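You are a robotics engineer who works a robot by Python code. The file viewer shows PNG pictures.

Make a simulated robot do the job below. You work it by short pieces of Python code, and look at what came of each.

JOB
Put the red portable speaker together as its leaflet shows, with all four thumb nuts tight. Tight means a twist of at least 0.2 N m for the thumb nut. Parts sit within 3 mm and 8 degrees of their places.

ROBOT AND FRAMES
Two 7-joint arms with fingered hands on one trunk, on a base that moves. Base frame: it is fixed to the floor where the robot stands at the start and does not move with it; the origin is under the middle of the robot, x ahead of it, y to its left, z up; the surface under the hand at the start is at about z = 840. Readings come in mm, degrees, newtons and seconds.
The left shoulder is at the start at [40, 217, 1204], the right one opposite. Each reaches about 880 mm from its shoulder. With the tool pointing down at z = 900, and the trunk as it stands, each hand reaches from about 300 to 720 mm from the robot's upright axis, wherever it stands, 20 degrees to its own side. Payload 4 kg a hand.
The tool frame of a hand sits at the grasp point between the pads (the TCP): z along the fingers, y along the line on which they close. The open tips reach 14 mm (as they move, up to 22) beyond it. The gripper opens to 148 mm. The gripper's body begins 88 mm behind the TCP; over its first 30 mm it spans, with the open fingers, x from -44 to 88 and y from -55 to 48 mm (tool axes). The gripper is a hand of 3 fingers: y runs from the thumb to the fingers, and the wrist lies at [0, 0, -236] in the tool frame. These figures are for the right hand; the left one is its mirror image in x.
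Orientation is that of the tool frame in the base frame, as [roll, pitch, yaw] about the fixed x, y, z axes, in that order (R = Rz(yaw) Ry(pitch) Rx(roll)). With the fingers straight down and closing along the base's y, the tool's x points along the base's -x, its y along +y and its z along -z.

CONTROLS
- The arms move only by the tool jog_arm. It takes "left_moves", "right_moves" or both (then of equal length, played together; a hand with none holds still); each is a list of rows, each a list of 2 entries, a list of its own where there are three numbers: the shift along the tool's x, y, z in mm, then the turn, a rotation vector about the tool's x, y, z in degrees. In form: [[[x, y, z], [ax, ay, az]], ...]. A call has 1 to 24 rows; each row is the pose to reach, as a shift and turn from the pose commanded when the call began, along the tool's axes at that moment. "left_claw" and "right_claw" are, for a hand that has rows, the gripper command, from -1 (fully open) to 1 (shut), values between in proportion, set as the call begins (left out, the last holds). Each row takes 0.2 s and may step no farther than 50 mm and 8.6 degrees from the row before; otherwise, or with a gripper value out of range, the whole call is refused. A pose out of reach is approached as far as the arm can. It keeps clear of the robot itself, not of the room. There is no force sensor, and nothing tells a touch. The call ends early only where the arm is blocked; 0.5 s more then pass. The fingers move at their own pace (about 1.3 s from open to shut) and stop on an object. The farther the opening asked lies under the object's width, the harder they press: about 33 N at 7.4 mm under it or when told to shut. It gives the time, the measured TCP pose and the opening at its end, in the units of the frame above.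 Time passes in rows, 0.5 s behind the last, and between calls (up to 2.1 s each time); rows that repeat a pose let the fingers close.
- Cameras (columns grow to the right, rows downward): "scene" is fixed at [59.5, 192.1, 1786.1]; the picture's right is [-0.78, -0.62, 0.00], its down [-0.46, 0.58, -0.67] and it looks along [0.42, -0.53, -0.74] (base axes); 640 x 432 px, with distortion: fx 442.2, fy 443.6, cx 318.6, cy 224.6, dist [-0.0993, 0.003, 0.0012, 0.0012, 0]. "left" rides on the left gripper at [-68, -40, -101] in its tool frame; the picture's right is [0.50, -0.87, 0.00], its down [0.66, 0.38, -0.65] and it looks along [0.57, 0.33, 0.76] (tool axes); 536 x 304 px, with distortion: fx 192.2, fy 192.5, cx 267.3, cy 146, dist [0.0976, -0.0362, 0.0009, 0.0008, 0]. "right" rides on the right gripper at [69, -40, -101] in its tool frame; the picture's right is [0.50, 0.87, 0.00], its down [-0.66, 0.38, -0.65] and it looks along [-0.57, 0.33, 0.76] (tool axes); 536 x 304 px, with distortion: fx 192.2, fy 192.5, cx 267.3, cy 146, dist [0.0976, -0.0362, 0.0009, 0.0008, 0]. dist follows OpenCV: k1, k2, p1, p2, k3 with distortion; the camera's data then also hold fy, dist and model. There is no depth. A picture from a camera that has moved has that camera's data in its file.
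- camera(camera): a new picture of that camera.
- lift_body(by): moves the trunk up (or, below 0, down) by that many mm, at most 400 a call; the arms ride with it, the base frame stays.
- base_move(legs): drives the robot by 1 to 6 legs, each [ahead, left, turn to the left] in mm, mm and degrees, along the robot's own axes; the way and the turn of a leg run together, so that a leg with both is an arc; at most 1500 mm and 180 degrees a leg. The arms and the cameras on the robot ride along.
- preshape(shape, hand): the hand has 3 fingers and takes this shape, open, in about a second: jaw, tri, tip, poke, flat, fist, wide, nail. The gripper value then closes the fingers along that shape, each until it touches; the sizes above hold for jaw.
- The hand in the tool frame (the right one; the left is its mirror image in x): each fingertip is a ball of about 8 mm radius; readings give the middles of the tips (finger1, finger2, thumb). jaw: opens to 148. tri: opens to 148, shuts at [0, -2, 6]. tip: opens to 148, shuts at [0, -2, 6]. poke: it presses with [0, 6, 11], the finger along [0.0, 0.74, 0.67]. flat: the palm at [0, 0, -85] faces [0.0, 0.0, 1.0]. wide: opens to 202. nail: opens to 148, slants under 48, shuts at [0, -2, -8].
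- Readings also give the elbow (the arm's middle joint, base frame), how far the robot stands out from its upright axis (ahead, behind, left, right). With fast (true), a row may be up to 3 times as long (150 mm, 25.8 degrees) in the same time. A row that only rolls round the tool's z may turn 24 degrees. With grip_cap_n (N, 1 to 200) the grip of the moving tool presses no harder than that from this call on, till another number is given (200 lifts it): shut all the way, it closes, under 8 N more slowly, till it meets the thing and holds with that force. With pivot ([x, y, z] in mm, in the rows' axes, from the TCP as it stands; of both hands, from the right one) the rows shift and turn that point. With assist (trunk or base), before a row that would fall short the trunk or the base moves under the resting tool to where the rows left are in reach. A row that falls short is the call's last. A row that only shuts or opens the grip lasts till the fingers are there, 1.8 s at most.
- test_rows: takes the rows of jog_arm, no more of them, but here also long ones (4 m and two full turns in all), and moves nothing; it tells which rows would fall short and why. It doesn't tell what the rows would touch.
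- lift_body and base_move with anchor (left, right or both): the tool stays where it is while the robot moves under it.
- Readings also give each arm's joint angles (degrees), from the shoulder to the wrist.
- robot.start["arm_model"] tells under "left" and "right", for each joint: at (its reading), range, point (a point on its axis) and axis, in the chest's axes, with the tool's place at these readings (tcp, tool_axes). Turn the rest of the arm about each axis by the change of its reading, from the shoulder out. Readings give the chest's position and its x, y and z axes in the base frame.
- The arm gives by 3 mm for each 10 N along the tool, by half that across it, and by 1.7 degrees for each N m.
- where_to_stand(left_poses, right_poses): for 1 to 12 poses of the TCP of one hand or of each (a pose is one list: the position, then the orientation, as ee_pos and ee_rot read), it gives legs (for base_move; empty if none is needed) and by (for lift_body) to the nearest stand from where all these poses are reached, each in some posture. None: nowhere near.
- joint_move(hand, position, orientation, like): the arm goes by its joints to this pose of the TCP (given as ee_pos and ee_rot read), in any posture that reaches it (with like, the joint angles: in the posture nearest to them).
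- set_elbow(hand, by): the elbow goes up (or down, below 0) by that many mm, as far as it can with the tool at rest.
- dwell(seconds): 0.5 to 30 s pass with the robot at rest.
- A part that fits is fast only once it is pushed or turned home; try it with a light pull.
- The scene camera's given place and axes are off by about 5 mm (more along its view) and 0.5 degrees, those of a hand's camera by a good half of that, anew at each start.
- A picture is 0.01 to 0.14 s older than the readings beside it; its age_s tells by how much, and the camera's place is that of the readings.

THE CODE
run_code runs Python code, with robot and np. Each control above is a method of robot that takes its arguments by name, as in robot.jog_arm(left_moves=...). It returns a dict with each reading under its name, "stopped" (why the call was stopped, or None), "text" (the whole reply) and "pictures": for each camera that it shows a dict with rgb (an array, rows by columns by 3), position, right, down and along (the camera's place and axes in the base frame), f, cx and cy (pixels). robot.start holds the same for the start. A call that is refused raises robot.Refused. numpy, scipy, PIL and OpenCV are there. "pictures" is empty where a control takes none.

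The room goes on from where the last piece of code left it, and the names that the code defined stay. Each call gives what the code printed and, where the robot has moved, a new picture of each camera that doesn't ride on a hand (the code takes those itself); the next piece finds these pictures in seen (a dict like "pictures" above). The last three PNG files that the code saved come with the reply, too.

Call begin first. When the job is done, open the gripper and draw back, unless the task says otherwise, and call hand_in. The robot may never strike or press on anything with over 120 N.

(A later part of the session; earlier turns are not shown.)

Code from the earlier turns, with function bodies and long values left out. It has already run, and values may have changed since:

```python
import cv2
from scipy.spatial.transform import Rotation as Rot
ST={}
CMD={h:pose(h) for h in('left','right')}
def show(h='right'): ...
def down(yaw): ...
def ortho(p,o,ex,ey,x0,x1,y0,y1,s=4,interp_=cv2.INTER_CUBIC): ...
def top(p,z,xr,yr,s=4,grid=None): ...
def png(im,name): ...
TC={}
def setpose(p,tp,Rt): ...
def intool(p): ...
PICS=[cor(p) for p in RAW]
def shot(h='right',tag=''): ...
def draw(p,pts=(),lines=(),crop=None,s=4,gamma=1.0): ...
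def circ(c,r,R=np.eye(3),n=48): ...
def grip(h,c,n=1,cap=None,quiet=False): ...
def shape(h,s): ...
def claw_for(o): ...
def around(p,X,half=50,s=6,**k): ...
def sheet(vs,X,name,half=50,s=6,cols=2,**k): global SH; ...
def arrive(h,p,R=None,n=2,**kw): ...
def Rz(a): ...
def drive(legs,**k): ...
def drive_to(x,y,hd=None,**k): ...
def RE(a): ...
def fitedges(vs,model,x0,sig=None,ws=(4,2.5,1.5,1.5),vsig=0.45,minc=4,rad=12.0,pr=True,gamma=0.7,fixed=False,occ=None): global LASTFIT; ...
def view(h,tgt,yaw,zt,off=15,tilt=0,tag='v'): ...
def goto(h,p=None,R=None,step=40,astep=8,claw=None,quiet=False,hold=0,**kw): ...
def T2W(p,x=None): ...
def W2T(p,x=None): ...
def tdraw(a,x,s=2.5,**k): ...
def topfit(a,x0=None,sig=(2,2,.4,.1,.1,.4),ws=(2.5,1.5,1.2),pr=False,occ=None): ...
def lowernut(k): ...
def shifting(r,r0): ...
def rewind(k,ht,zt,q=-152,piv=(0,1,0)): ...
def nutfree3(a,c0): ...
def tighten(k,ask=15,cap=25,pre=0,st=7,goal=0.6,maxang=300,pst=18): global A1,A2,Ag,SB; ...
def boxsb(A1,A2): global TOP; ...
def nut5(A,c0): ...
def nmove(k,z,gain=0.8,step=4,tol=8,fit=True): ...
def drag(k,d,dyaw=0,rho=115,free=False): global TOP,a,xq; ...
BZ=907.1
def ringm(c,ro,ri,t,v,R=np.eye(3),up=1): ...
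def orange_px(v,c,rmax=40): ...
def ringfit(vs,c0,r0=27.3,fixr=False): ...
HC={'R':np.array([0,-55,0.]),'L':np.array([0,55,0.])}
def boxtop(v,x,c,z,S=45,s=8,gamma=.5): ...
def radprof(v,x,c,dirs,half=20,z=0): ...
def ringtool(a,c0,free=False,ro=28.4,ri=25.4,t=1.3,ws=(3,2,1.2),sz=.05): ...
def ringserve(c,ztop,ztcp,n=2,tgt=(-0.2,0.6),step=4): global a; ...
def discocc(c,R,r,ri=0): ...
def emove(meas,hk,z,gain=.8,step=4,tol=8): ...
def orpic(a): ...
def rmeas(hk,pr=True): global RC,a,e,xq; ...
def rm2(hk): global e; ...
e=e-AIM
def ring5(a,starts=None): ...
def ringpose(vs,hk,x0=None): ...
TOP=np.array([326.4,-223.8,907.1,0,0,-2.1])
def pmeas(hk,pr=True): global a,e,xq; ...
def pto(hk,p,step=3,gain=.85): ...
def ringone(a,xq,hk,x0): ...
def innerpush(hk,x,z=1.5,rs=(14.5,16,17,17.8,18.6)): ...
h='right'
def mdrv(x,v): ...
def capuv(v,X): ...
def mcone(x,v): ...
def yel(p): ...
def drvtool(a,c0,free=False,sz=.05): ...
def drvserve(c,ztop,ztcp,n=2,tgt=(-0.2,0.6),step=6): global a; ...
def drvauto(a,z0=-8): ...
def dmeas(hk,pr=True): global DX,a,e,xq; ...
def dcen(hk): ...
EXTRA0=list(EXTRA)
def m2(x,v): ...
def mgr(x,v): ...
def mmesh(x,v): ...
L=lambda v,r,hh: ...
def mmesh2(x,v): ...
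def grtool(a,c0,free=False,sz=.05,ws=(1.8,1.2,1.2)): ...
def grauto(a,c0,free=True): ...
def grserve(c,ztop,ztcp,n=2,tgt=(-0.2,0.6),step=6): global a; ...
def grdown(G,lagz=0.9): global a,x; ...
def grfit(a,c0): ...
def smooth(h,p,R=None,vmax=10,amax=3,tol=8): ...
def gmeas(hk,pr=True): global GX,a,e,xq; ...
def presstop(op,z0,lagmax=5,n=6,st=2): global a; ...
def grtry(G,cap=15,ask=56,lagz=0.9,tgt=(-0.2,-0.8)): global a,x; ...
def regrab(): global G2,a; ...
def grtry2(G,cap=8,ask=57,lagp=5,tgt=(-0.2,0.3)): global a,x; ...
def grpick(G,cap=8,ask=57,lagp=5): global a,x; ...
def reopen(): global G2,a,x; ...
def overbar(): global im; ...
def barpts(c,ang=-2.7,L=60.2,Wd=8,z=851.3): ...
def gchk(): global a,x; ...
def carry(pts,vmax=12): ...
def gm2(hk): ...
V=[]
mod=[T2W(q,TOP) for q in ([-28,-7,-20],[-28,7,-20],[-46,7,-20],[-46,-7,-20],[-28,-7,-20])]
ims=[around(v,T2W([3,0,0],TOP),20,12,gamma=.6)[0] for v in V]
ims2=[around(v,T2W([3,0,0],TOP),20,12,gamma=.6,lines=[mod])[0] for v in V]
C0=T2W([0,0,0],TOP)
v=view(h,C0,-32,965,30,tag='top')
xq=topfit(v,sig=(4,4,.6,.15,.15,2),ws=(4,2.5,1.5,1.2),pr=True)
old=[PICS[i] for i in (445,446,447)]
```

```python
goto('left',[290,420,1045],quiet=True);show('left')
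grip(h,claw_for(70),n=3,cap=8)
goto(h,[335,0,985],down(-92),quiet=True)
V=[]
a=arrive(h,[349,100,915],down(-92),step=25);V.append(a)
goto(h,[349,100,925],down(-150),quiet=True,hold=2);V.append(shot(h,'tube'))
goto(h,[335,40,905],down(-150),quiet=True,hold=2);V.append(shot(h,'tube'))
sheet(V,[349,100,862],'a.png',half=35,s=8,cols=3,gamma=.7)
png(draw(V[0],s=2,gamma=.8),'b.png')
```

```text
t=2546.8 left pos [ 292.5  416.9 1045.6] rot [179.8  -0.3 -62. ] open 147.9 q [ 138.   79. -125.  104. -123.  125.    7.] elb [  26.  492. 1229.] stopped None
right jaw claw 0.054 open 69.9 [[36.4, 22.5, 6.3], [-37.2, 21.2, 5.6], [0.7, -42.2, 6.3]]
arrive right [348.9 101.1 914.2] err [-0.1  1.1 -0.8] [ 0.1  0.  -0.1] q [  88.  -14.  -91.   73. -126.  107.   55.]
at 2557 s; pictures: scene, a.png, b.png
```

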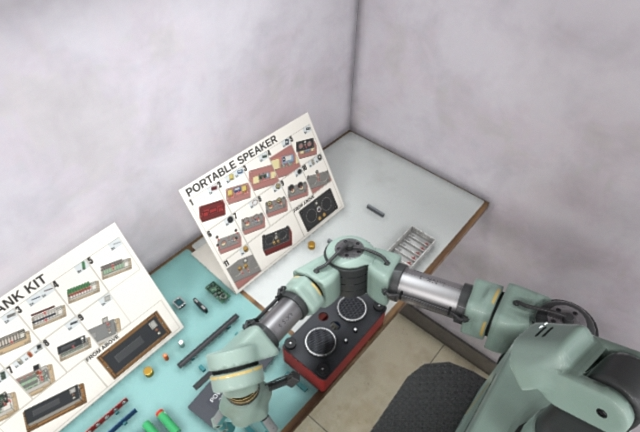

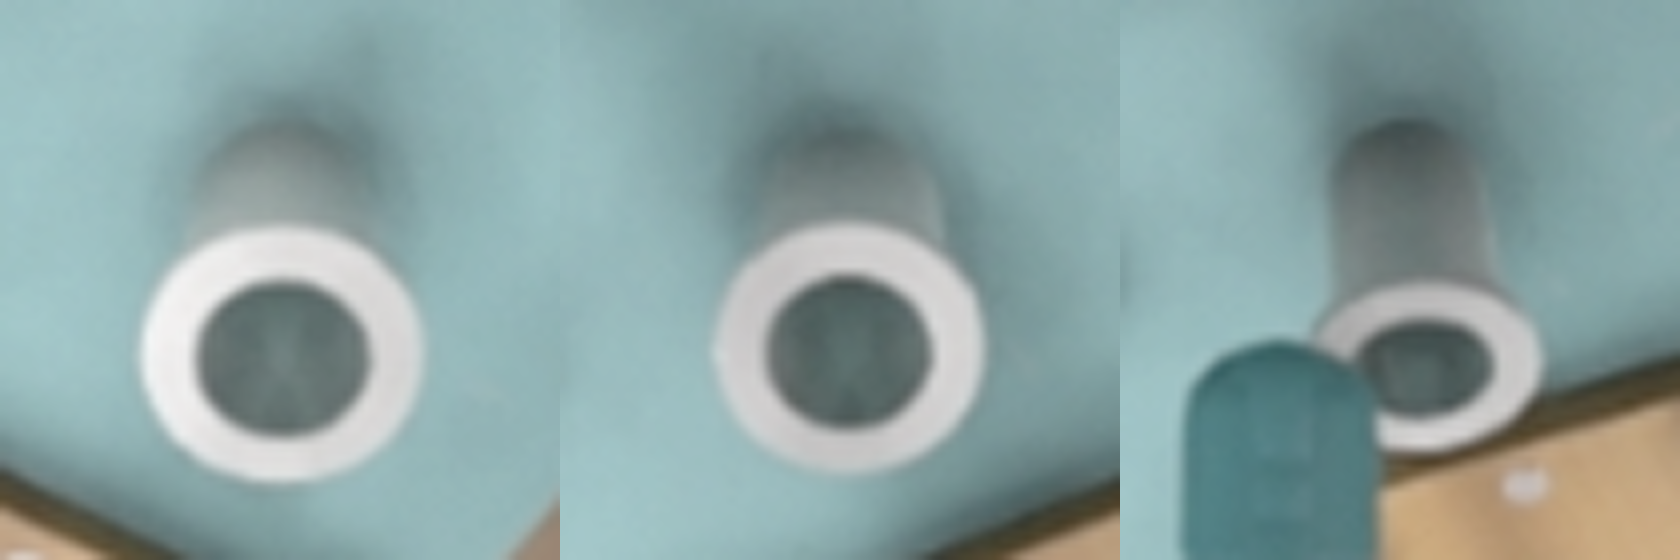

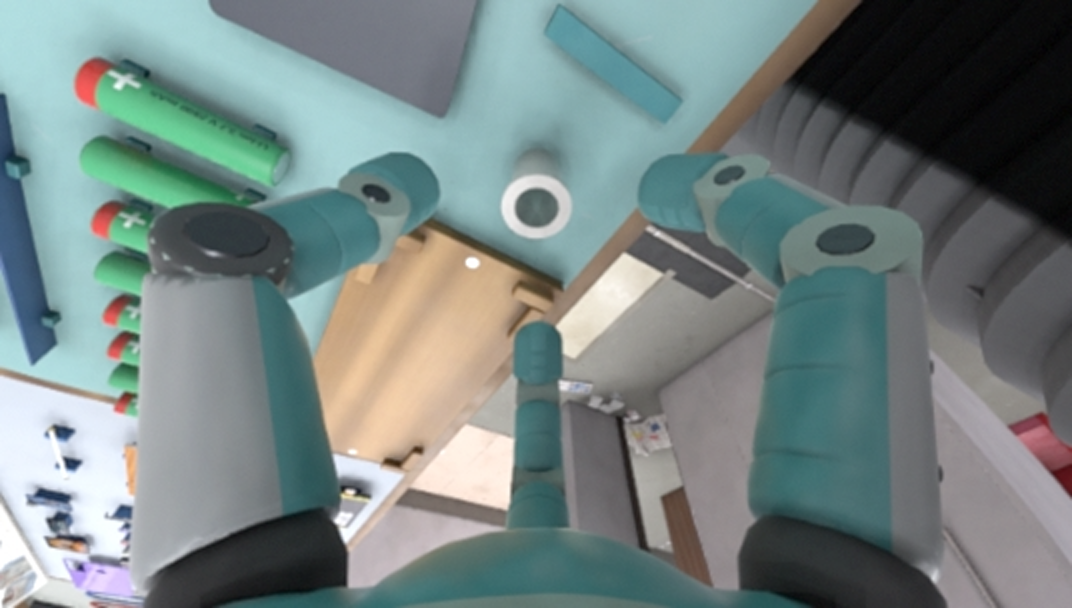

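```python
def tubem(c,R,v,ro,ri,rb,L,sides=True):
    """c = top centre; R[:,2] = up along the tube"""
    u=(v['position']-c)@R;az=np.arctan2(u[1],u[0]);D=np.hypot(u[0],u[1]);s=np.linspace(-1.2,1.2,14)
    f=lambda r,an,z:np.c_[r*np.cos(an),r*np.sin(an),z+0*an]@R.T+c
    t=np.linspace(0,2*np.pi,33);C=[f(ri,t,0),f(ro,az+np.pi+s*1.3,0),f(ro,az+s*1.2,-0.9)]
    if sides:
        for sg in(-1,1):
            an=az+sg*np.arccos(rb/D);C.append(f(rb,np.full(12,an),np.linspace(-18,-L+1,12)))
        C.append(f(rb,az+s,-L))
    return C
mt=lambda x,v:tubem(x[:3],np.eye(3),v,*x[3:7])
x,vv=fitedges(V,mt,[349.2,101.5,877.4,14,8.7,11,38],sig=(3,3,3,1,1,1,2),ws=(2,1.2,1.2),minc=3)
TB=x.copy()
png(np.hstack([around(v,x[:3]-[0,0,15],35,8,gamma=.7,lines=mt(x,v))[0] for v in vv]),'a.png')
```

```text
fit [349.2  101.06 876.6   13.99   8.68  10.55  36.46] sd [0.28 0.52 0.77 0.09 0.06 0.09 0.31] n 261 med px 0.13
at 2557 s; pictures: a.png
```

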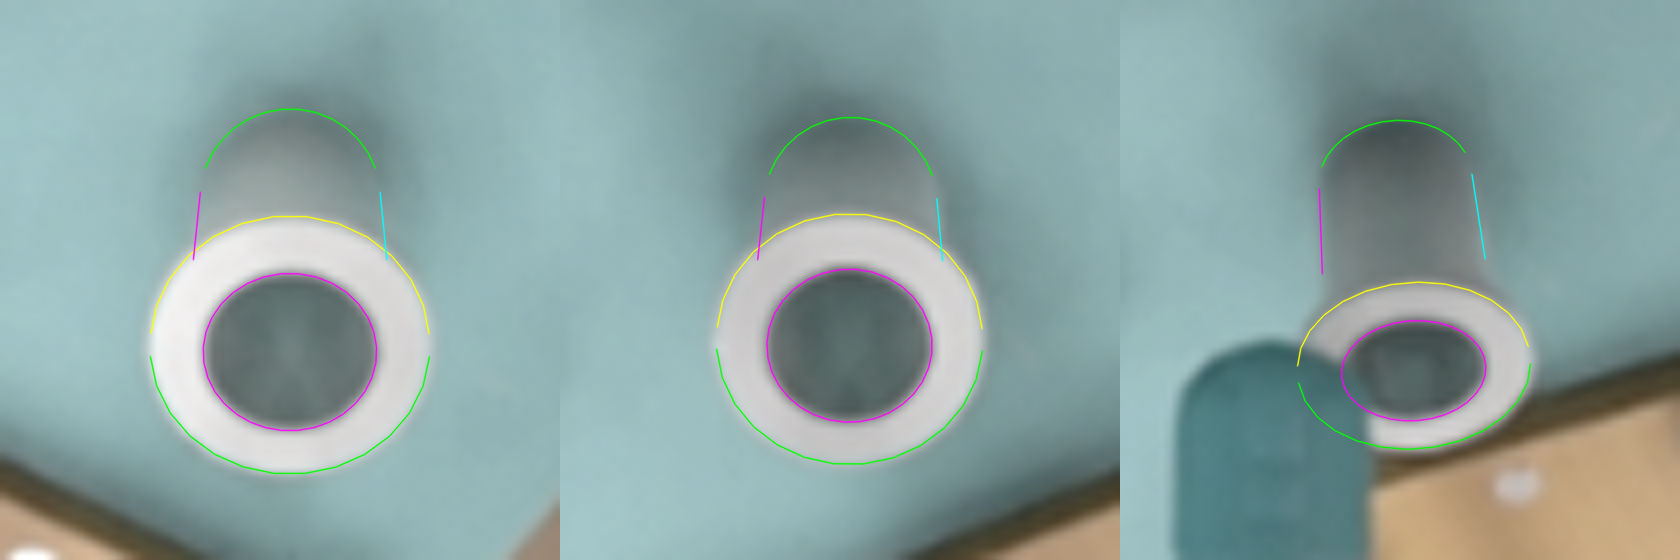

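```python
RFL=np.diag([1.,-1,-1])
def mtt(x,v): return tubem(x[:3],Rot.from_rotvec(np.radians([x[3],x[4],0])).as_matrix()@RFL,v,14,8.68,10.6,36.5)
def tubetool(a,c0,free=True,ws=(2.5,1.5,1.2)):
    pt=intool(a);c0=np.r_[c0,0,0][:5]
    x,_=fitedges([pt],mtt,c0,sig=(3,3,*((3,6,6) if free else (.05,.05,.05))),ws=ws,rad=9.0,pr=False,minc=4)
    return x,draw(pt,lines=mtt(x,pt),crop=(218,85,318,185),s=6,gamma=.7),LASTFIT['n']
def pserve(fn,c,ztcp,n=2,tgt=(-0.2,0.6),step=6):
    global a
    for i in range(n+1):
        a=shot(h);c0=(np.array(c[:3])-a['tp'])@a['tR'];x,im,m=fn(a,c0,False)
        d=a['tR']@np.r_[x[:2]-tgt,0];d[2]=ztcp-a['tp'][2]
        if i==n or np.abs(d).max()<0.5: break
        goto(h,CMD[h][0]+d*[.85,.85,.9],quiet=True,step=step)
    print('part in tool',x[:3].round(1),'n',m,'tcp',a['tp'].round(1),'lag',(a['tp']-CMD[h][0]).round(1),'tips',a['tips'].round(1).tolist());return x,im
goto(h,[340,70,925],down(-120),quiet=True)
a=arrive(h,[TB[0],TB[1],903],down(-92),step=20)
grip(h,claw_for(42),n=2,cap=5)
x,im1=pserve(tubetool,TB,895);x,im1=pserve(tubetool,TB,873.5)
print(tubetool(a,x)[0])
grip(h,claw_for(28),n=2,cap=5);grip(h,claw_for(15),n=3,cap=6)
def tchk():
    global a,x
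    a=shot(h);x,im,m=tubetool(a,x);print('tcp',a['tp'].round(1),x.round(2),m,a['tips'].tolist(),a['opening']);return im
im1=tchk()
goto(h,CMD[h][0]+[0,0,6],step=2,quiet=True);im2=tchk()
png(np.hstack([im1,im2]),'a.png')
```

```text
arrive right [349.7 100.4 903.2] err [ 0.5 -0.7  0.2] [ 0.1 -0.2 -0.2] q [  88.  -14.  -93.   73. -124.  105.   56.]
right jaw claw 0.432 open 41.7 [[23.7, 14.1, 5.3], [-25.3, 14.1, 6.0], [0.4, -29.4, 5.3]]
part in tool [ 0.   0.6 18.7] n 88 tcp [350.2 100.8 895.3] lag [ 1.2  0.8 -0.1] tips [[24.9, 14.0, 6.9], [-25.3, 14.1, 6.0], [0.4, -29.4, 5.3]]
part in tool [-0.3  0.7 -2.4] n 90 tcp [349.9 100.7 874.2] lag [ 1.1 -0.   0.1] tips [[24.9, 14.0, 6.9], [-25.3, 14.1, 6.0], [0.4, -29.4, 5.3]]
[ 0.1  0.3 -3.3 -1.4  0.7]
right jaw claw 0.622 open 27.2 [[19.7, 10.2, 5.9], [-18.5, 10.6, 6.3], [-0.2, -22.2, 5.3]]
right jaw claw 0.797 open 19.6 [[13.9, 7.4, 5.1], [-13.7, 7.0, 4.8], [0.6, -16.6, 4.6]]
tcp [349.7 100.8 874.2] [ 0.2  0.6 -4.6  1.1 -0.3] 71 [[13.9, 7.4, 5.1], [-13.7, 7.0, 4.8], [0.6, -16.6, 4.6]] 19.6
tcp [349.9 100.6 879.2] [ 0.2  0.6 -4.6  1.4 -0.6] 73 [[13.9, 7.4, 5.1], [-13.7, 7.0, 4.8], [0.6, -16.6, 4.6]] 19.6
at 2568 s; pictures: scene, a.png
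```

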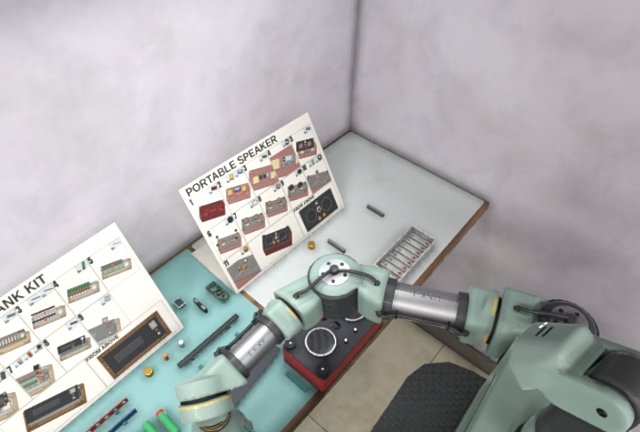

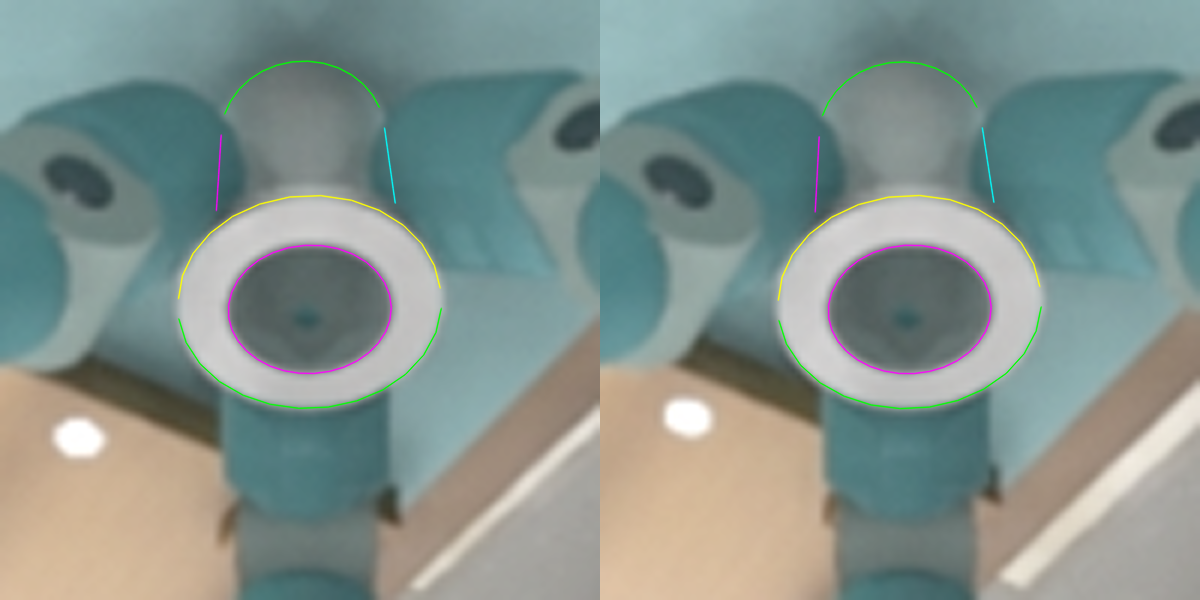

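```python
HC['P']=np.array([3.,0,0]);HC['T']=np.array([38.,0,0])
smooth(h,[349,95,975],vmax=15);tchk()
W=T2W(HC['P'],TOP);smooth(h,[W[0],W[1],975],vmax=25);tchk()
a=arrive(h,[W[0],W[1],BZ+32+14],down(-92),step=8);im=tchk();TX=x.copy()
def tocc(a,X,L=36.5,r=(16,13)):
    Rd=a['tR']@Rot.from_rotvec(np.radians([X[3],X[4],0])).as_matrix();cw=a['tp']+a['tR']@X[:3]
    O=[discocc(cw,Rd,r[0])]+[discocc(cw+Rd[:,2]*t,Rd,r[1]) for t in np.linspace(4,L,6)]
    return (lambda v,P,x:np.any([o(v,P,x) for o in O],0)),cw,Rd
occ,cw,Rd=tocc(a,TX)
xq=topfit(a,sig=(4,4,.6,.15,.15,1),ws=(5,3,2,1.2),occ=occ,pr=True);print(xq-TOP)
png(tdraw(a,xq,s=2),'a.png');png(im,'b.png')
```

```text
tcp [350.5  94.2 975.1] [-0.4  1.4 -4.   3.2  0.3] 76 [[13.2, 9.3, 4.7], [-15.2, 8.1, 5.6], [0.3, -15.9, 5.2]] 20.1
tcp [ 328.9 -223.8  973.7] [ 0.1  0.9 -4.5  3.2  0.5] 76 [[14.7, 7.6, 5.4], [-14.4, 8.6, 6.4], [0.3, -15.9, 5.2]] 19.1
arrive right [ 329.7 -223.3  952.7] err [ 0.3  0.6 -0.4] [ 0.1 -0.1  0.1] q [  94.   38.  -90.  121. -122.  109.   49.]
tcp [ 329.7 -223.3  952.7] [ 0.2  0.8 -4.5  2.6 -0.3] 76 [[14.7, 7.6, 5.4], [-13.9, 8.8, 5.7], [0.8, -16.3, 5.4]] 19.0
fit [ 326.88 -223.19  907.06   -0.26   -0.07   -2.26] sd [0.06 0.08 0.13 0.06 0.11 0.08] n 112 med px 0.17
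[ 0.5  0.6 -0.  -0.3 -0.1 -0.2]
at 2579 s; pictures: scene, a.png, b.png
```

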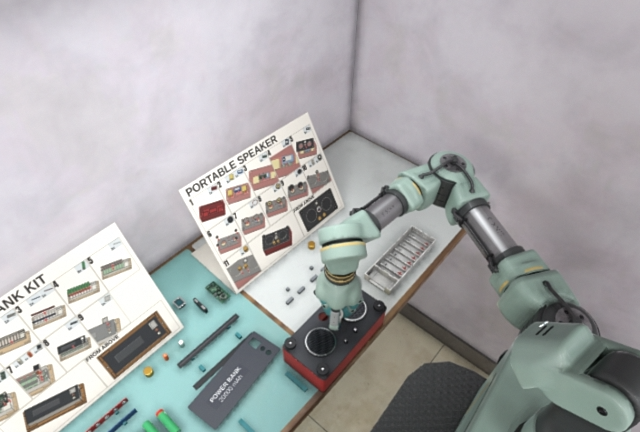

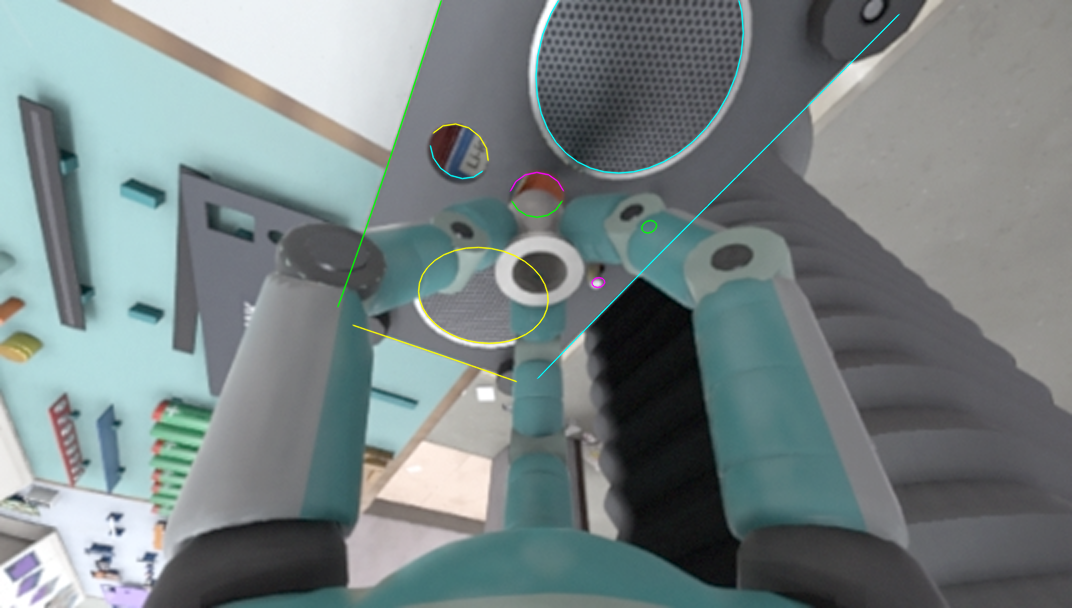

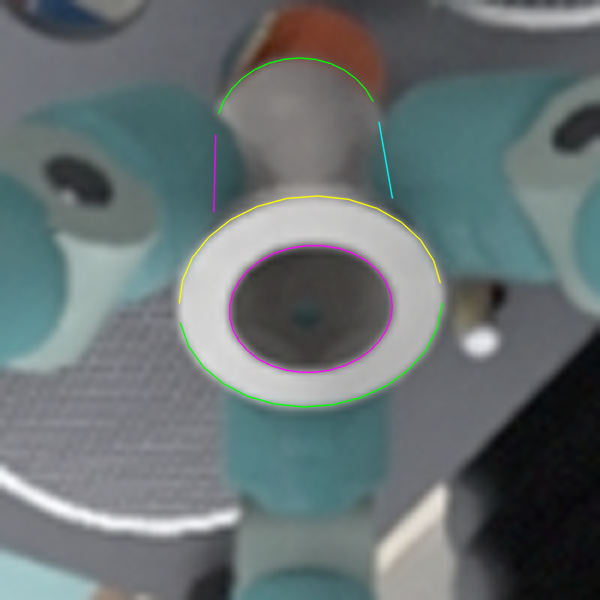

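```python
def tmeas(hk,pr=True):
    global a,xq,e,TX
    a=shot(h,'tube');TX,im,m=tubetool(a,TX,ws=(2,1.2,1.2))
    occ,cw,Rd=tocc(a,TX)
    xq=topfit(a,sig=(2,2,.6,.15,.15,.5),occ=occ)
    e=W2T(cw+Rd[:,2]*36.5,xq)-HC[hk];ev=e[2];e[2]=a['tp'][2]-BZ-TX[2]-36.5
    n=-Rd[:,2]@Rz(TOP[5])
    if pr: print('bottom - hole',np.array2string(e,precision=2),'zvis %.1f'%ev,'lean',np.degrees(n[:2]).round(1),'| in tool',TX.round(1),m,'lag',(a['tp']-CMD[h][0]).round(1),'box d',(xq-TOP)[[0,1,2,5]].round(1),'n',LASTFIT['n'],a['opening'])
    return draw(a,lines=[circ(T2W(HC[hk],xq),11.4)],crop=(228,75,308,165),s=7,gamma=.7)
tmeas('P');emove(tmeas,'P',7);im1=emove(tmeas,'P',3);im2=emove(tmeas,'P',2)
png(np.hstack([im2,draw(a,crop=(228,75,308,165),s=7,gamma=.7)]),'a.png')
```

```text
bottom - hole [ 0.76 -0.06 13.53] zvis 13.6 lean [-2.7 -0.4] | in tool [ 0.2  0.7 -4.5  2.6 -0.3] 76 lag [ 0.3  0.6 -0.4] box d [ 0.5  0.6 -0.  -0.2] n 110 19.0
bottom - hole [ 1.07 -0.78  6.84] zvis 6.7 lean [-2.8 -0.7] | in tool [ 0.1  0.8 -4.2  2.7 -0.6] 72 lag [ 0.6 -1.6 -0.3] box d [-0.1 -0.4  0.2 -0.1] n 101 18.8
bottom - hole [0.03 0.16 2.79] zvis 3.1 lean [-3.4 -1.4] | in tool [ 0.   0.9 -4.1  3.3 -1.3] 74 lag [ 0.4 -1.1 -0.4] box d [ 0.2  0.3 -0.2 -0.1] n 95 18.8
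bottom - hole [-0.11  0.21  2.88] zvis 3.2 lean [-3.3 -1.3] | in tool [ 0.1  0.8 -4.1  3.2 -1.2] 75 lag [ 0.4 -0.8  0.4] box d [ 0.3  0.3 -0.2 -0.2] n 98 18.8
at 2581 s; pictures: scene, a.png
```

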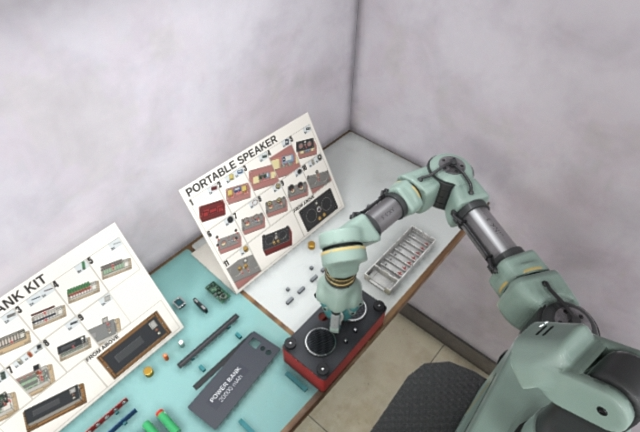

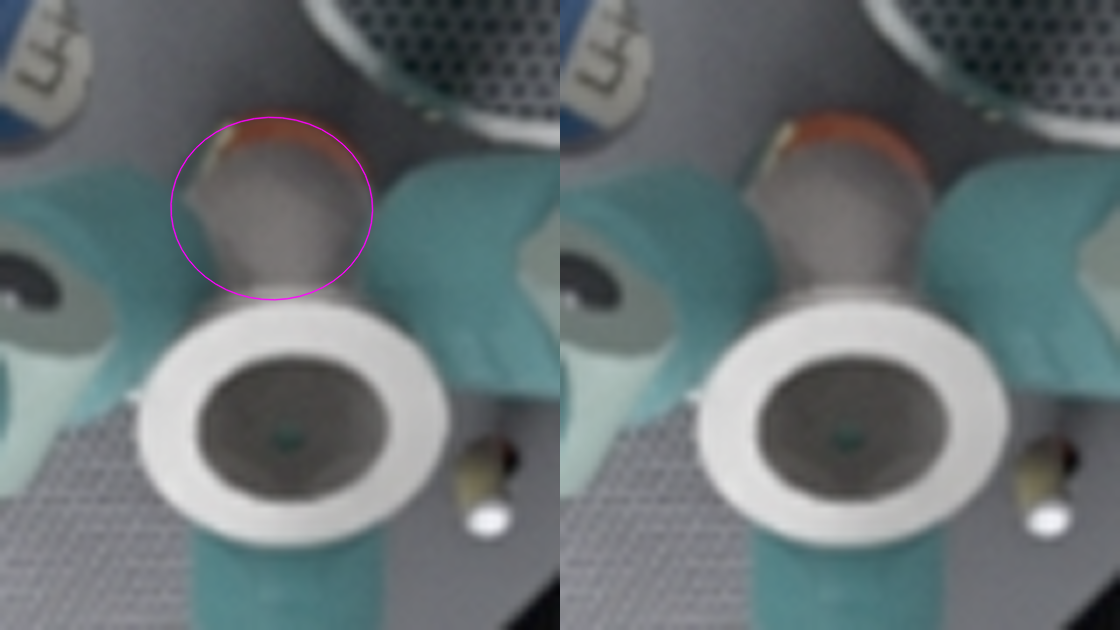

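```python
z0=TX[2]
def tm2(hk):
    global e
    im=tmeas(hk)
    if e[2]<-2:
        Rd=a['tR']@Rot.from_rotvec(np.radians([TX[3],TX[4],0])).as_matrix();n=-Rd[:,2]@Rz(TOP[5]);e[:2]+=n[:2]*(-e[2]-2)
    return im
for z in (1,-1,-3,-6,-9,-12):
    im=emove(tm2,'P',z,gain=.6,tol=20)
    if TX[2]<z0-1.3 or (a['tp']-CMD[h][0])[2]>1.8: print('resist');break
print('tcp over baffle',a['tp'][2]-BZ)
png(im,'a.png')
```

```text
bottom - hole [-0.06 -2.17  2.18] zvis 2.1 lean [-3.1  0.7] | in tool [ 0.9  0.2 -5.3  3.   0.8] 74 lag [-0.5 -1.7  0.5] box d [ 0.  -0.5  0.1 -0.1] n 98 19.3
bottom - hole [ 0.29 -1.46  1.02] zvis 0.1 lean [-2.4  2.2] | in tool [ 1.  -0.1 -5.8  2.3  2.3] 76 lag [ 0.1 -0.7  1.9] box d [ 0.   0.1  0.9 -0.1] n 101 19.7
resist
tcp over baffle 31.68362967291398
at 2582 s; pictures: scene, a.png
```

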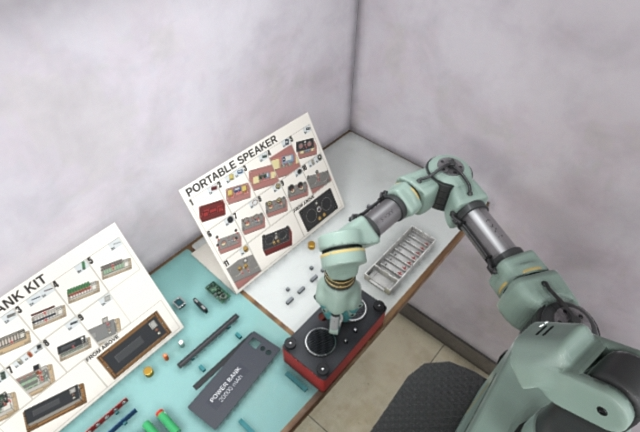

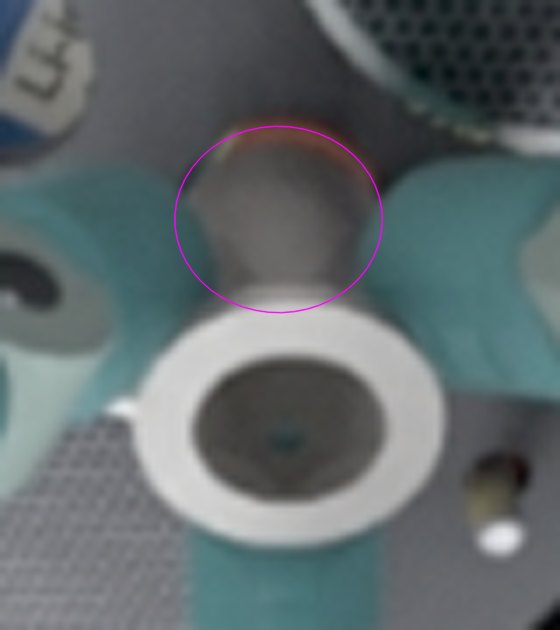

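```python
def holeview(a,xq,c,z=0,half=16,s=18,rs=(11.4,),gamma=.55):
    R=RE(xq[3:6]);o=T2W(np.r_[c[:2],z],xq)
    im=ortho(a,o,-R[:,1],R[:,0],-half,half,-half,half,s);im=(255*(im/255.)**gamma).astype(np.uint8);im2=im.copy()
    for r in rs: cv2.circle(im2,(half*s,half*s),int(r*s),(255,0,255),1,cv2.LINE_AA)
    return np.hstack([im,im2])
ims=[holeview(a,xq,HC['P'])]
goto(h,CMD[h][0]+[0,0,-1.5],quiet=True,tol=20);tm2('P');ims.append(holeview(a,xq,HC['P']))
png(np.vstack(ims),'a.png')
```

```text
bottom - hole [ 0.23 -0.27 -2.86] zvis -2.7 lean [-1.8  1.7] | in tool [ 0.6  0.1 -5.4  1.7  1.8] 74 lag [ 0.   0.2 -0. ] box d [-0.6  0.5 -0.1 -0. ] n 100 19.7
at 2582 s; pictures: scene, a.png
```

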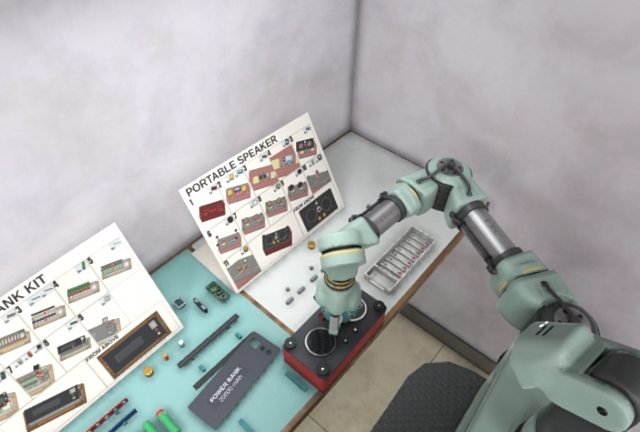

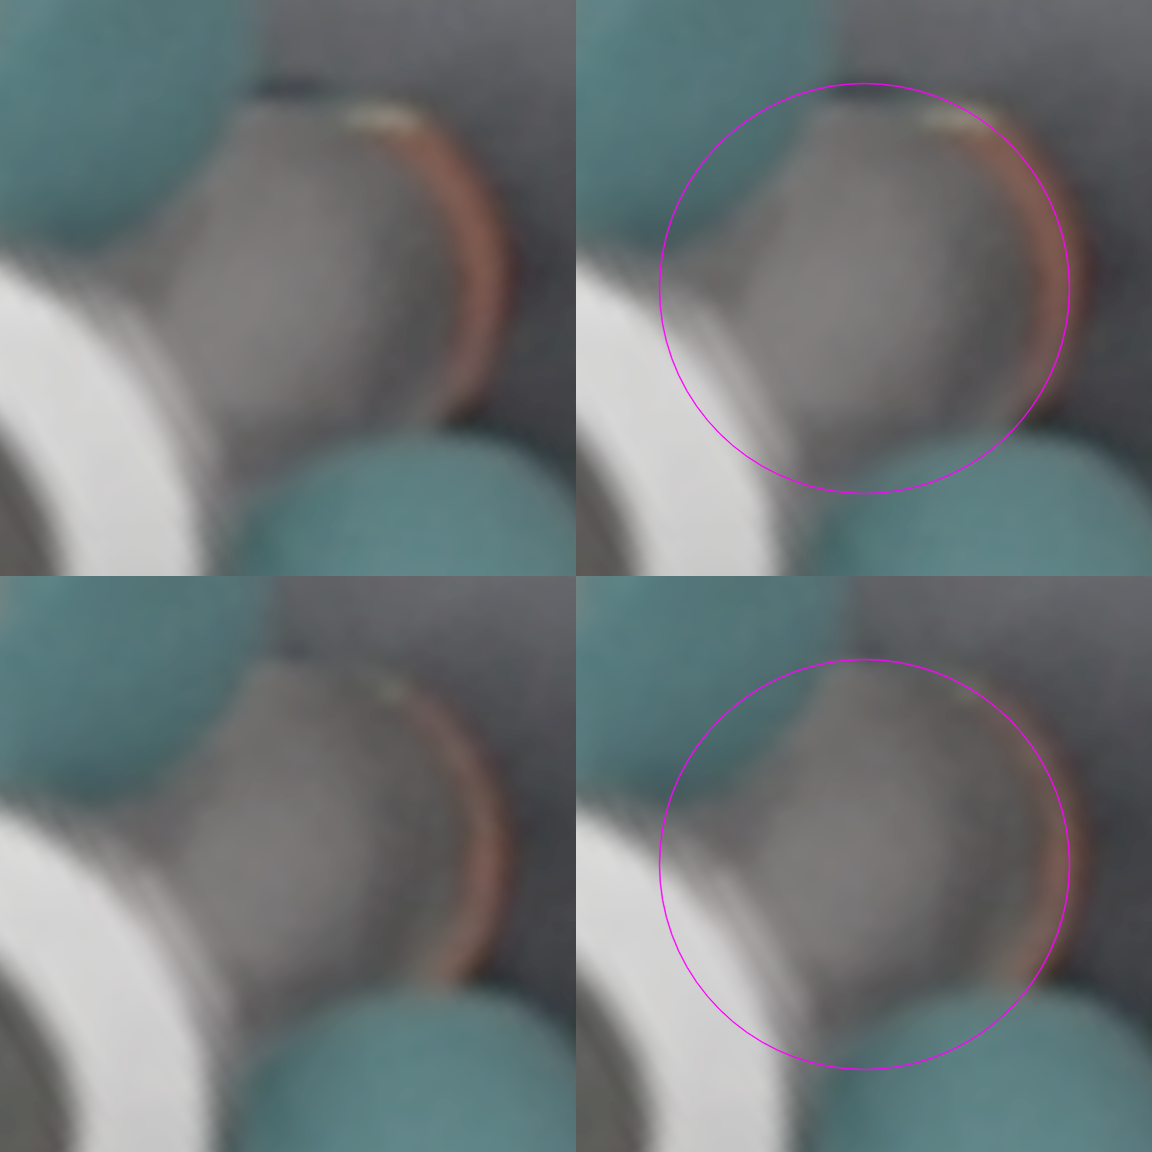

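```python
z0=TX[2]
for z in (-5.5,-8,-10.5,-12):
    im=emove(tm2,'P',z,gain=.5,tol=20)
    if TX[2]<z0-1.5 or (a['tp']-CMD[h][0])[2]>2.2: print('resist');break
print('tcp over baffle',a['tp'][2]-BZ)
png(im,'a.png')
```

```text
bottom - hole [-0.51  0.62 -4.53] zvis -4.7 lean [-1.   0.3] | in tool [ 0.2 -0.1 -5.5  1.   0.5] 71 lag [ 0.3 -0.7  0.8] box d [ 0.1  0.1  0.2 -0.1] n 100 19.7
bottom - hole [ 0.24  1.86 -8.86] zvis -8.4 lean [-0.8 -2.6] | in tool [ 0.4 -0.  -5.1  0.7 -2.5] 62 lag [ 0.7 -0.5  0.4] box d [-0.2  0.5 -0.4 -0.1] n 95 18.8
bottom - hole [  0.89   1.58 -10.14] zvis -10.6 lean [-3.3 -3.9] | in tool [ 0.5  0.3 -5.1  3.2 -3.8] 63 lag [ 0.5 -1.2  0.7] box d [ 0.1  0.   0.6 -0.1] n 92 18.6
bottom - hole [ -0.6    1.78 -13.03] zvis -13.2 lean [-1.6 -3.7] | in tool [ 0.1  0.4 -4.6  1.5 -3.6] 63 lag [ 0.6 -0.7  0.2] box d [ 0.3  0.1  0.2 -0.1] n 91 18.6
tcp over baffle 18.884243420272583
at 2584 s; pictures: scene, a.png
```

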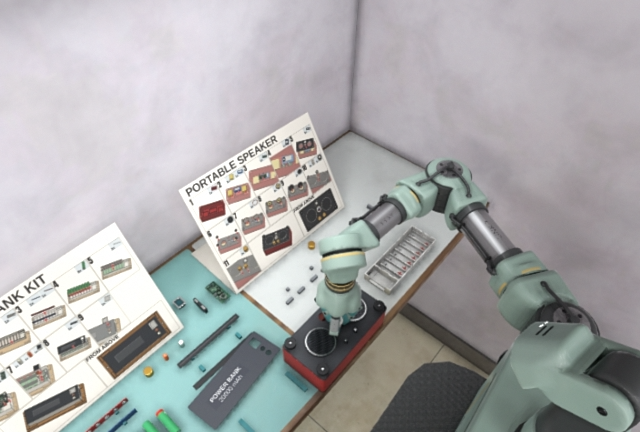

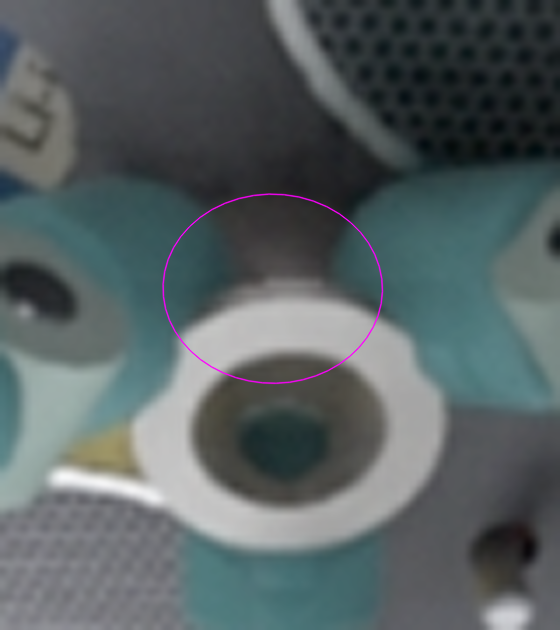

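```python
print(a['tips'].tolist())
goto(h,CMD[h][0]+[0,0,4.5],step=2.5,quiet=True,tol=20);im1=tm2('P');print(a['tp'][2]-BZ,a['tips'].tolist())
grip(h,claw_for(33),n=3,cap=6)
a=shot(h);im2=draw(a,crop=(228,75,308,165),s=7,gamma=.7)
png(np.hstack([im1,im2]),'a.png')
```

```text
[[12.1, 6.1, 4.6], [-12.0, 6.0, 4.1], [-0.5, -14.8, 4.2]]
bottom - hole [-1.99  3.23 -8.34] zvis -9.2 lean [ 0.4 -4.1] | in tool [-0.6  0.8 -3.4 -0.4 -4. ] 66 lag [0.2 0.2 1.6] box d [-0.4  0.5  0.9 -0.1] n 97 18.6
24.75122940538597 [[12.1, 6.1, 4.6], [-12.0, 6.0, 4.1], [-0.5, -14.8, 4.2]]
right jaw claw 0.554 open 33.1 [[19.8, 12.1, 6.5], [-21.0, 11.9, 5.1], [0.3, -23.8, 6.0]]
at 2587 s; pictures: scene, a.png
```

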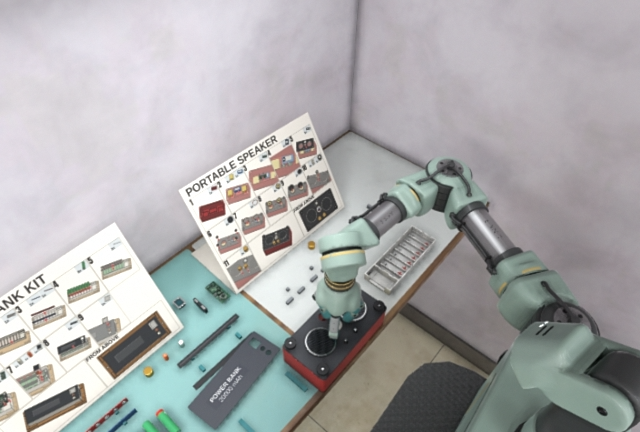

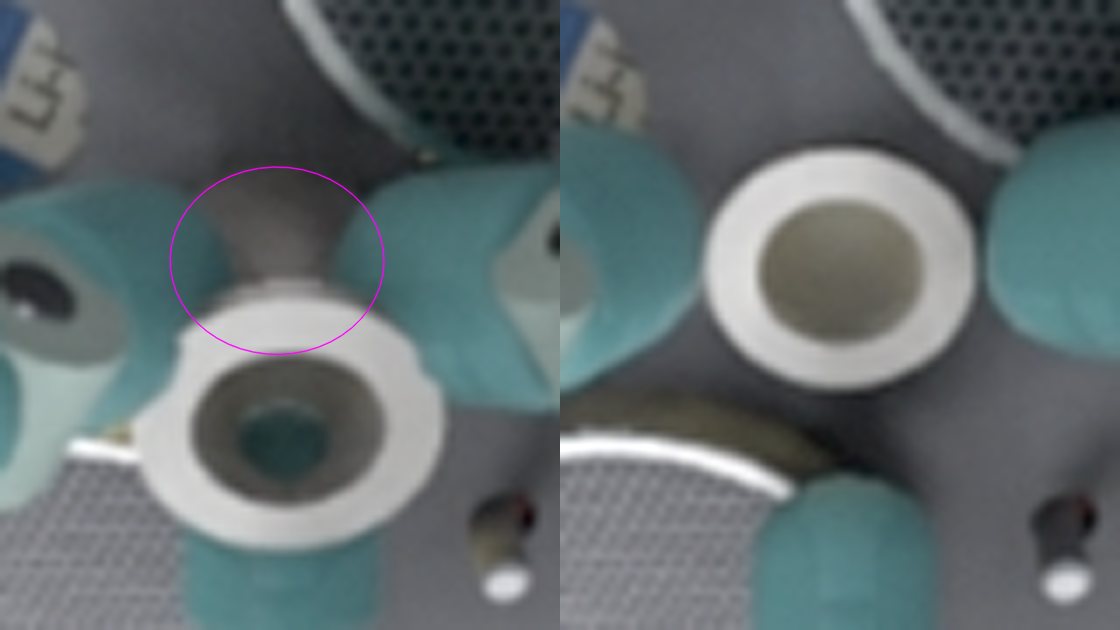

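```python
def mfl(x,v): return tubem(x[:3],Rot.from_rotvec(np.radians([x[3],x[4],0])).as_matrix(),v,14,8.68,10.6,36.5,sides=False)
HOLES=[(38,0,11.4)]
def flmeas():
    global a,xq
    a=shot(h);xq=topfit(a,sig=(2,2,.6,.15,.15,.5));Rb=RE(xq[3:6]);v=setpose(a,(a['tp']-xq[:3])@Rb,Rb.T@a['tR'])
    x,_=fitedges([v],mfl,[3,0,2,0,0],sig=(2,2,3,4,4),ws=(2.5,1.5,1.2),rad=9);return x
flmeas()
goto(h,CMD[h][0]+[0,0,3],quiet=True)
presstop(8,21,lagmax=3.5,n=6,st=1.5)
grip(h,claw_for(60),n=2,cap=8);flmeas()
png(draw(a,crop=(168,5,368,165),s=5,gamma=.6),'a.png')
```

```text
fit [ 3.19 -0.79  3.13  0.68 -0.01] sd [0.25 0.41 0.79 1.08 1.04] n 56 med px 0.14
tcp [ 328.6 -225.3   19.3] lag [ 0.7 -1.7 -0.2] [6.4 5.9 6.4]
tcp [ 328.3 -226.2   18.4] lag [ 0.4 -2.6  0.4] [6.4 5.9 6.4]
tcp [ 328.  -225.6   17.1] lag [ 0.1 -2.   0.6] [6.4 5.9 6.4]
tcp [ 327.3 -224.7   18.1] lag [-0.6 -1.1  3.1] [6.4 5.9 6.4]
tcp [ 327.9 -225.1   17.4] lag [ 0.  -1.5  3.9] [6.4 5.9 6.4]
right jaw claw 0.189 open 59.3 [[32.8, 19.0, 6.1], [-32.2, 18.7, 5.9], [0.2, -38.5, 6.0]]
fit [ 3.29 -0.34  3.62  0.3  -0.4 ] sd [0.2  0.36 0.7  0.98 0.97] n 61 med px 0.13
at 2595 s; pictures: scene, a.png
```

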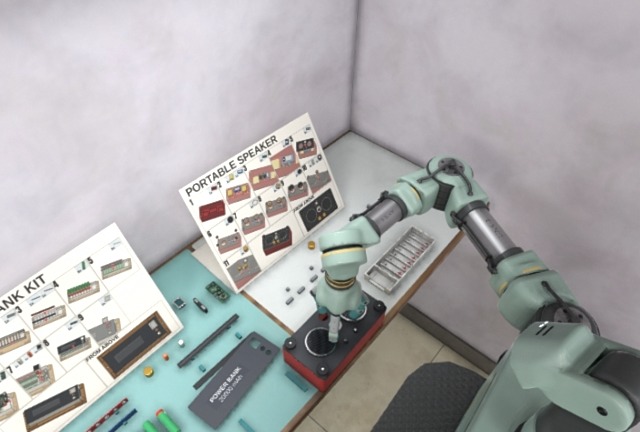

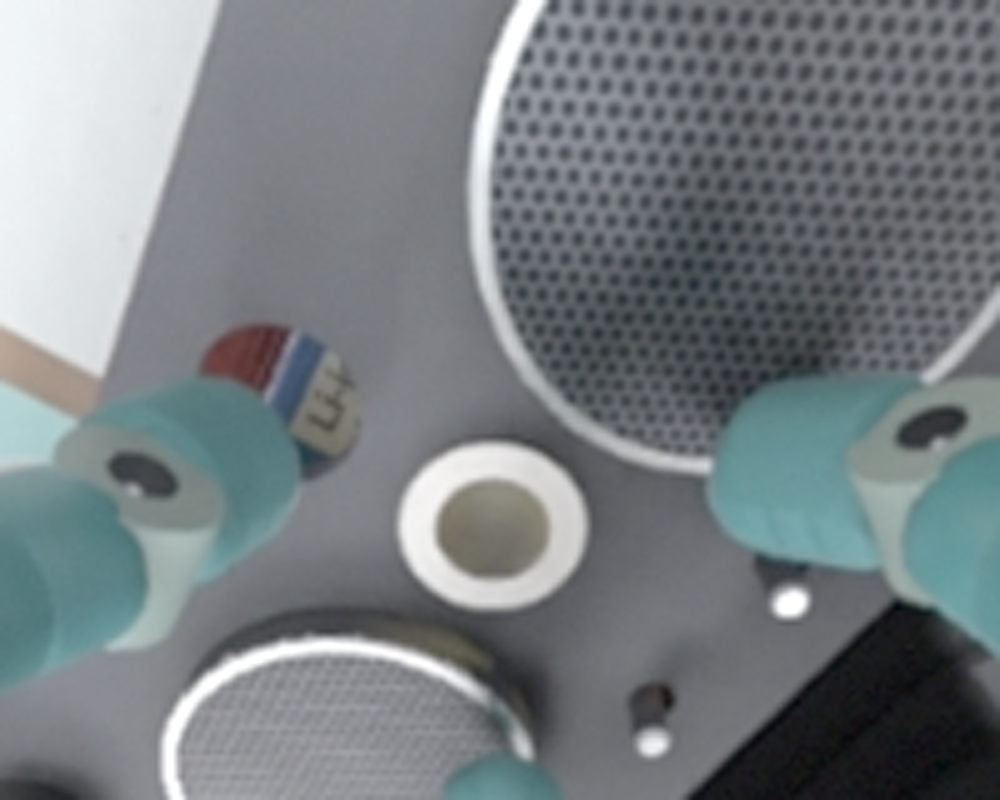

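```python
goto(h,[329,-225,1010],quiet=True);goto(h,[310,-400,1030],down(-122),quiet=True)
drive_to(-55,-15)
goto('left',[400,480,1020],down(-62),quiet=True);show('left')
goto('left',[480,495,965],down(-2),quiet=True,hold=2);show('left')
a=shot('left','tw');png(draw(a,s=2,gamma=.8),'a.png')
png(top(a,845,(400,580),(400,600),s=4,grid=20),'b.png')
```

```text
base [-59.0, -17.8, 0.4] stands [466.0, 276.0, 638.0, 600.0] None []
t=2600.3 left pos [ 399.9  479.4 1020. ] rot [179.9  -0.1 -62. ] open 147.9 q [ 125.   68. -121.   89. -114.  112.    9.] elb [ 119.  534. 1243.] stopped None
t=2602.7 left pos [478.4 494.1 963.2] rot [179.9   0.3  -2.2] open 147.9 q [ 106.   57. -112.   66. -111.  104.   62.] elb [ 198.  494. 1216.] stopped None
at 2603 s; pictures: scene, a.png, b.png
```

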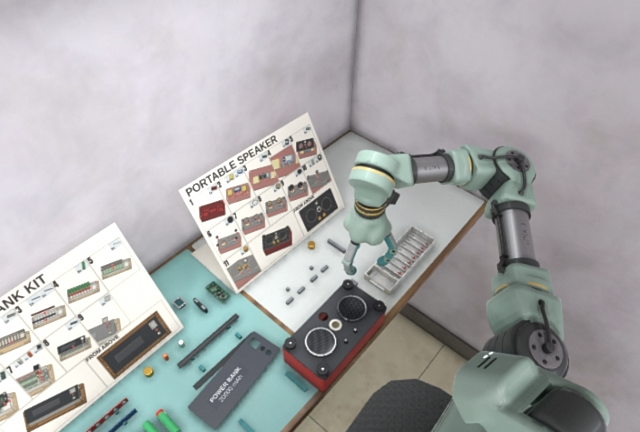

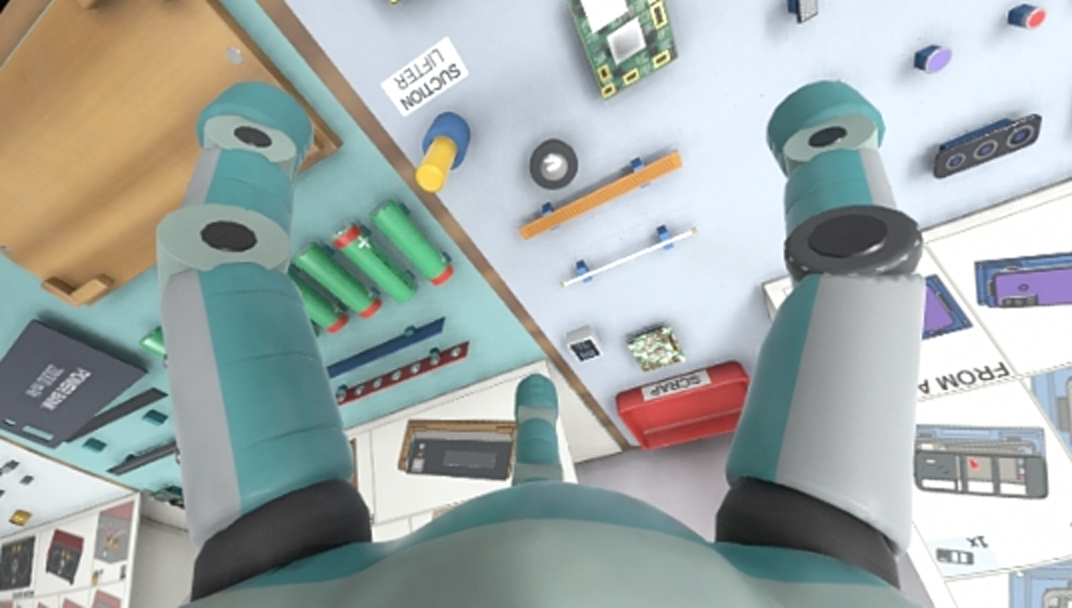

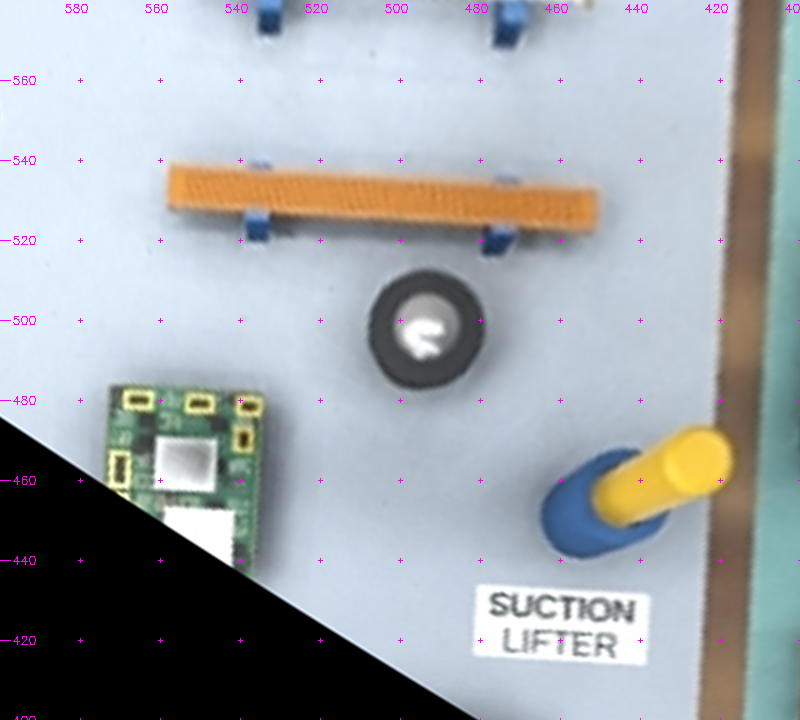

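```python
h='left'
grip(h,claw_for(60),n=3,cap=8)
V=[]
for p,yw in (([490,495,925],-2),([485,470,930],-62),([470,490,930],58),([490,540,925],-62)):
    goto(h,p,down(yw),quiet=True,hold=2,step=25);V.append(shot(h,'tw'));print(V[-1]['position'].round(0),np.array(ST['left_joint angles']).round(0))
sheet(V,[495,496,848],'a.png',half=35,s=8,cols=2,gamma=.6)
```

```text
left jaw claw 0.189 open 59.9 [[-32.4, 19.4, 5.9], [31.8, 19.2, 5.9], [0.3, -38.1, 6.2]]
[ 423.  534. 1030.] [ 100.   56. -112.   63. -108.   97.   63.]
[ 486.  549. 1035.] [ 104.   56. -115.   69. -107.   96.   10.]
[ 401.  452. 1036.] [ 101.   60. -108.   71. -113.  100.  126.]
[ 492.  621. 1031.] [ 101.   54. -115.   52. -105.   98.   -8.]
at 2616 s; pictures: scene, a.png
```

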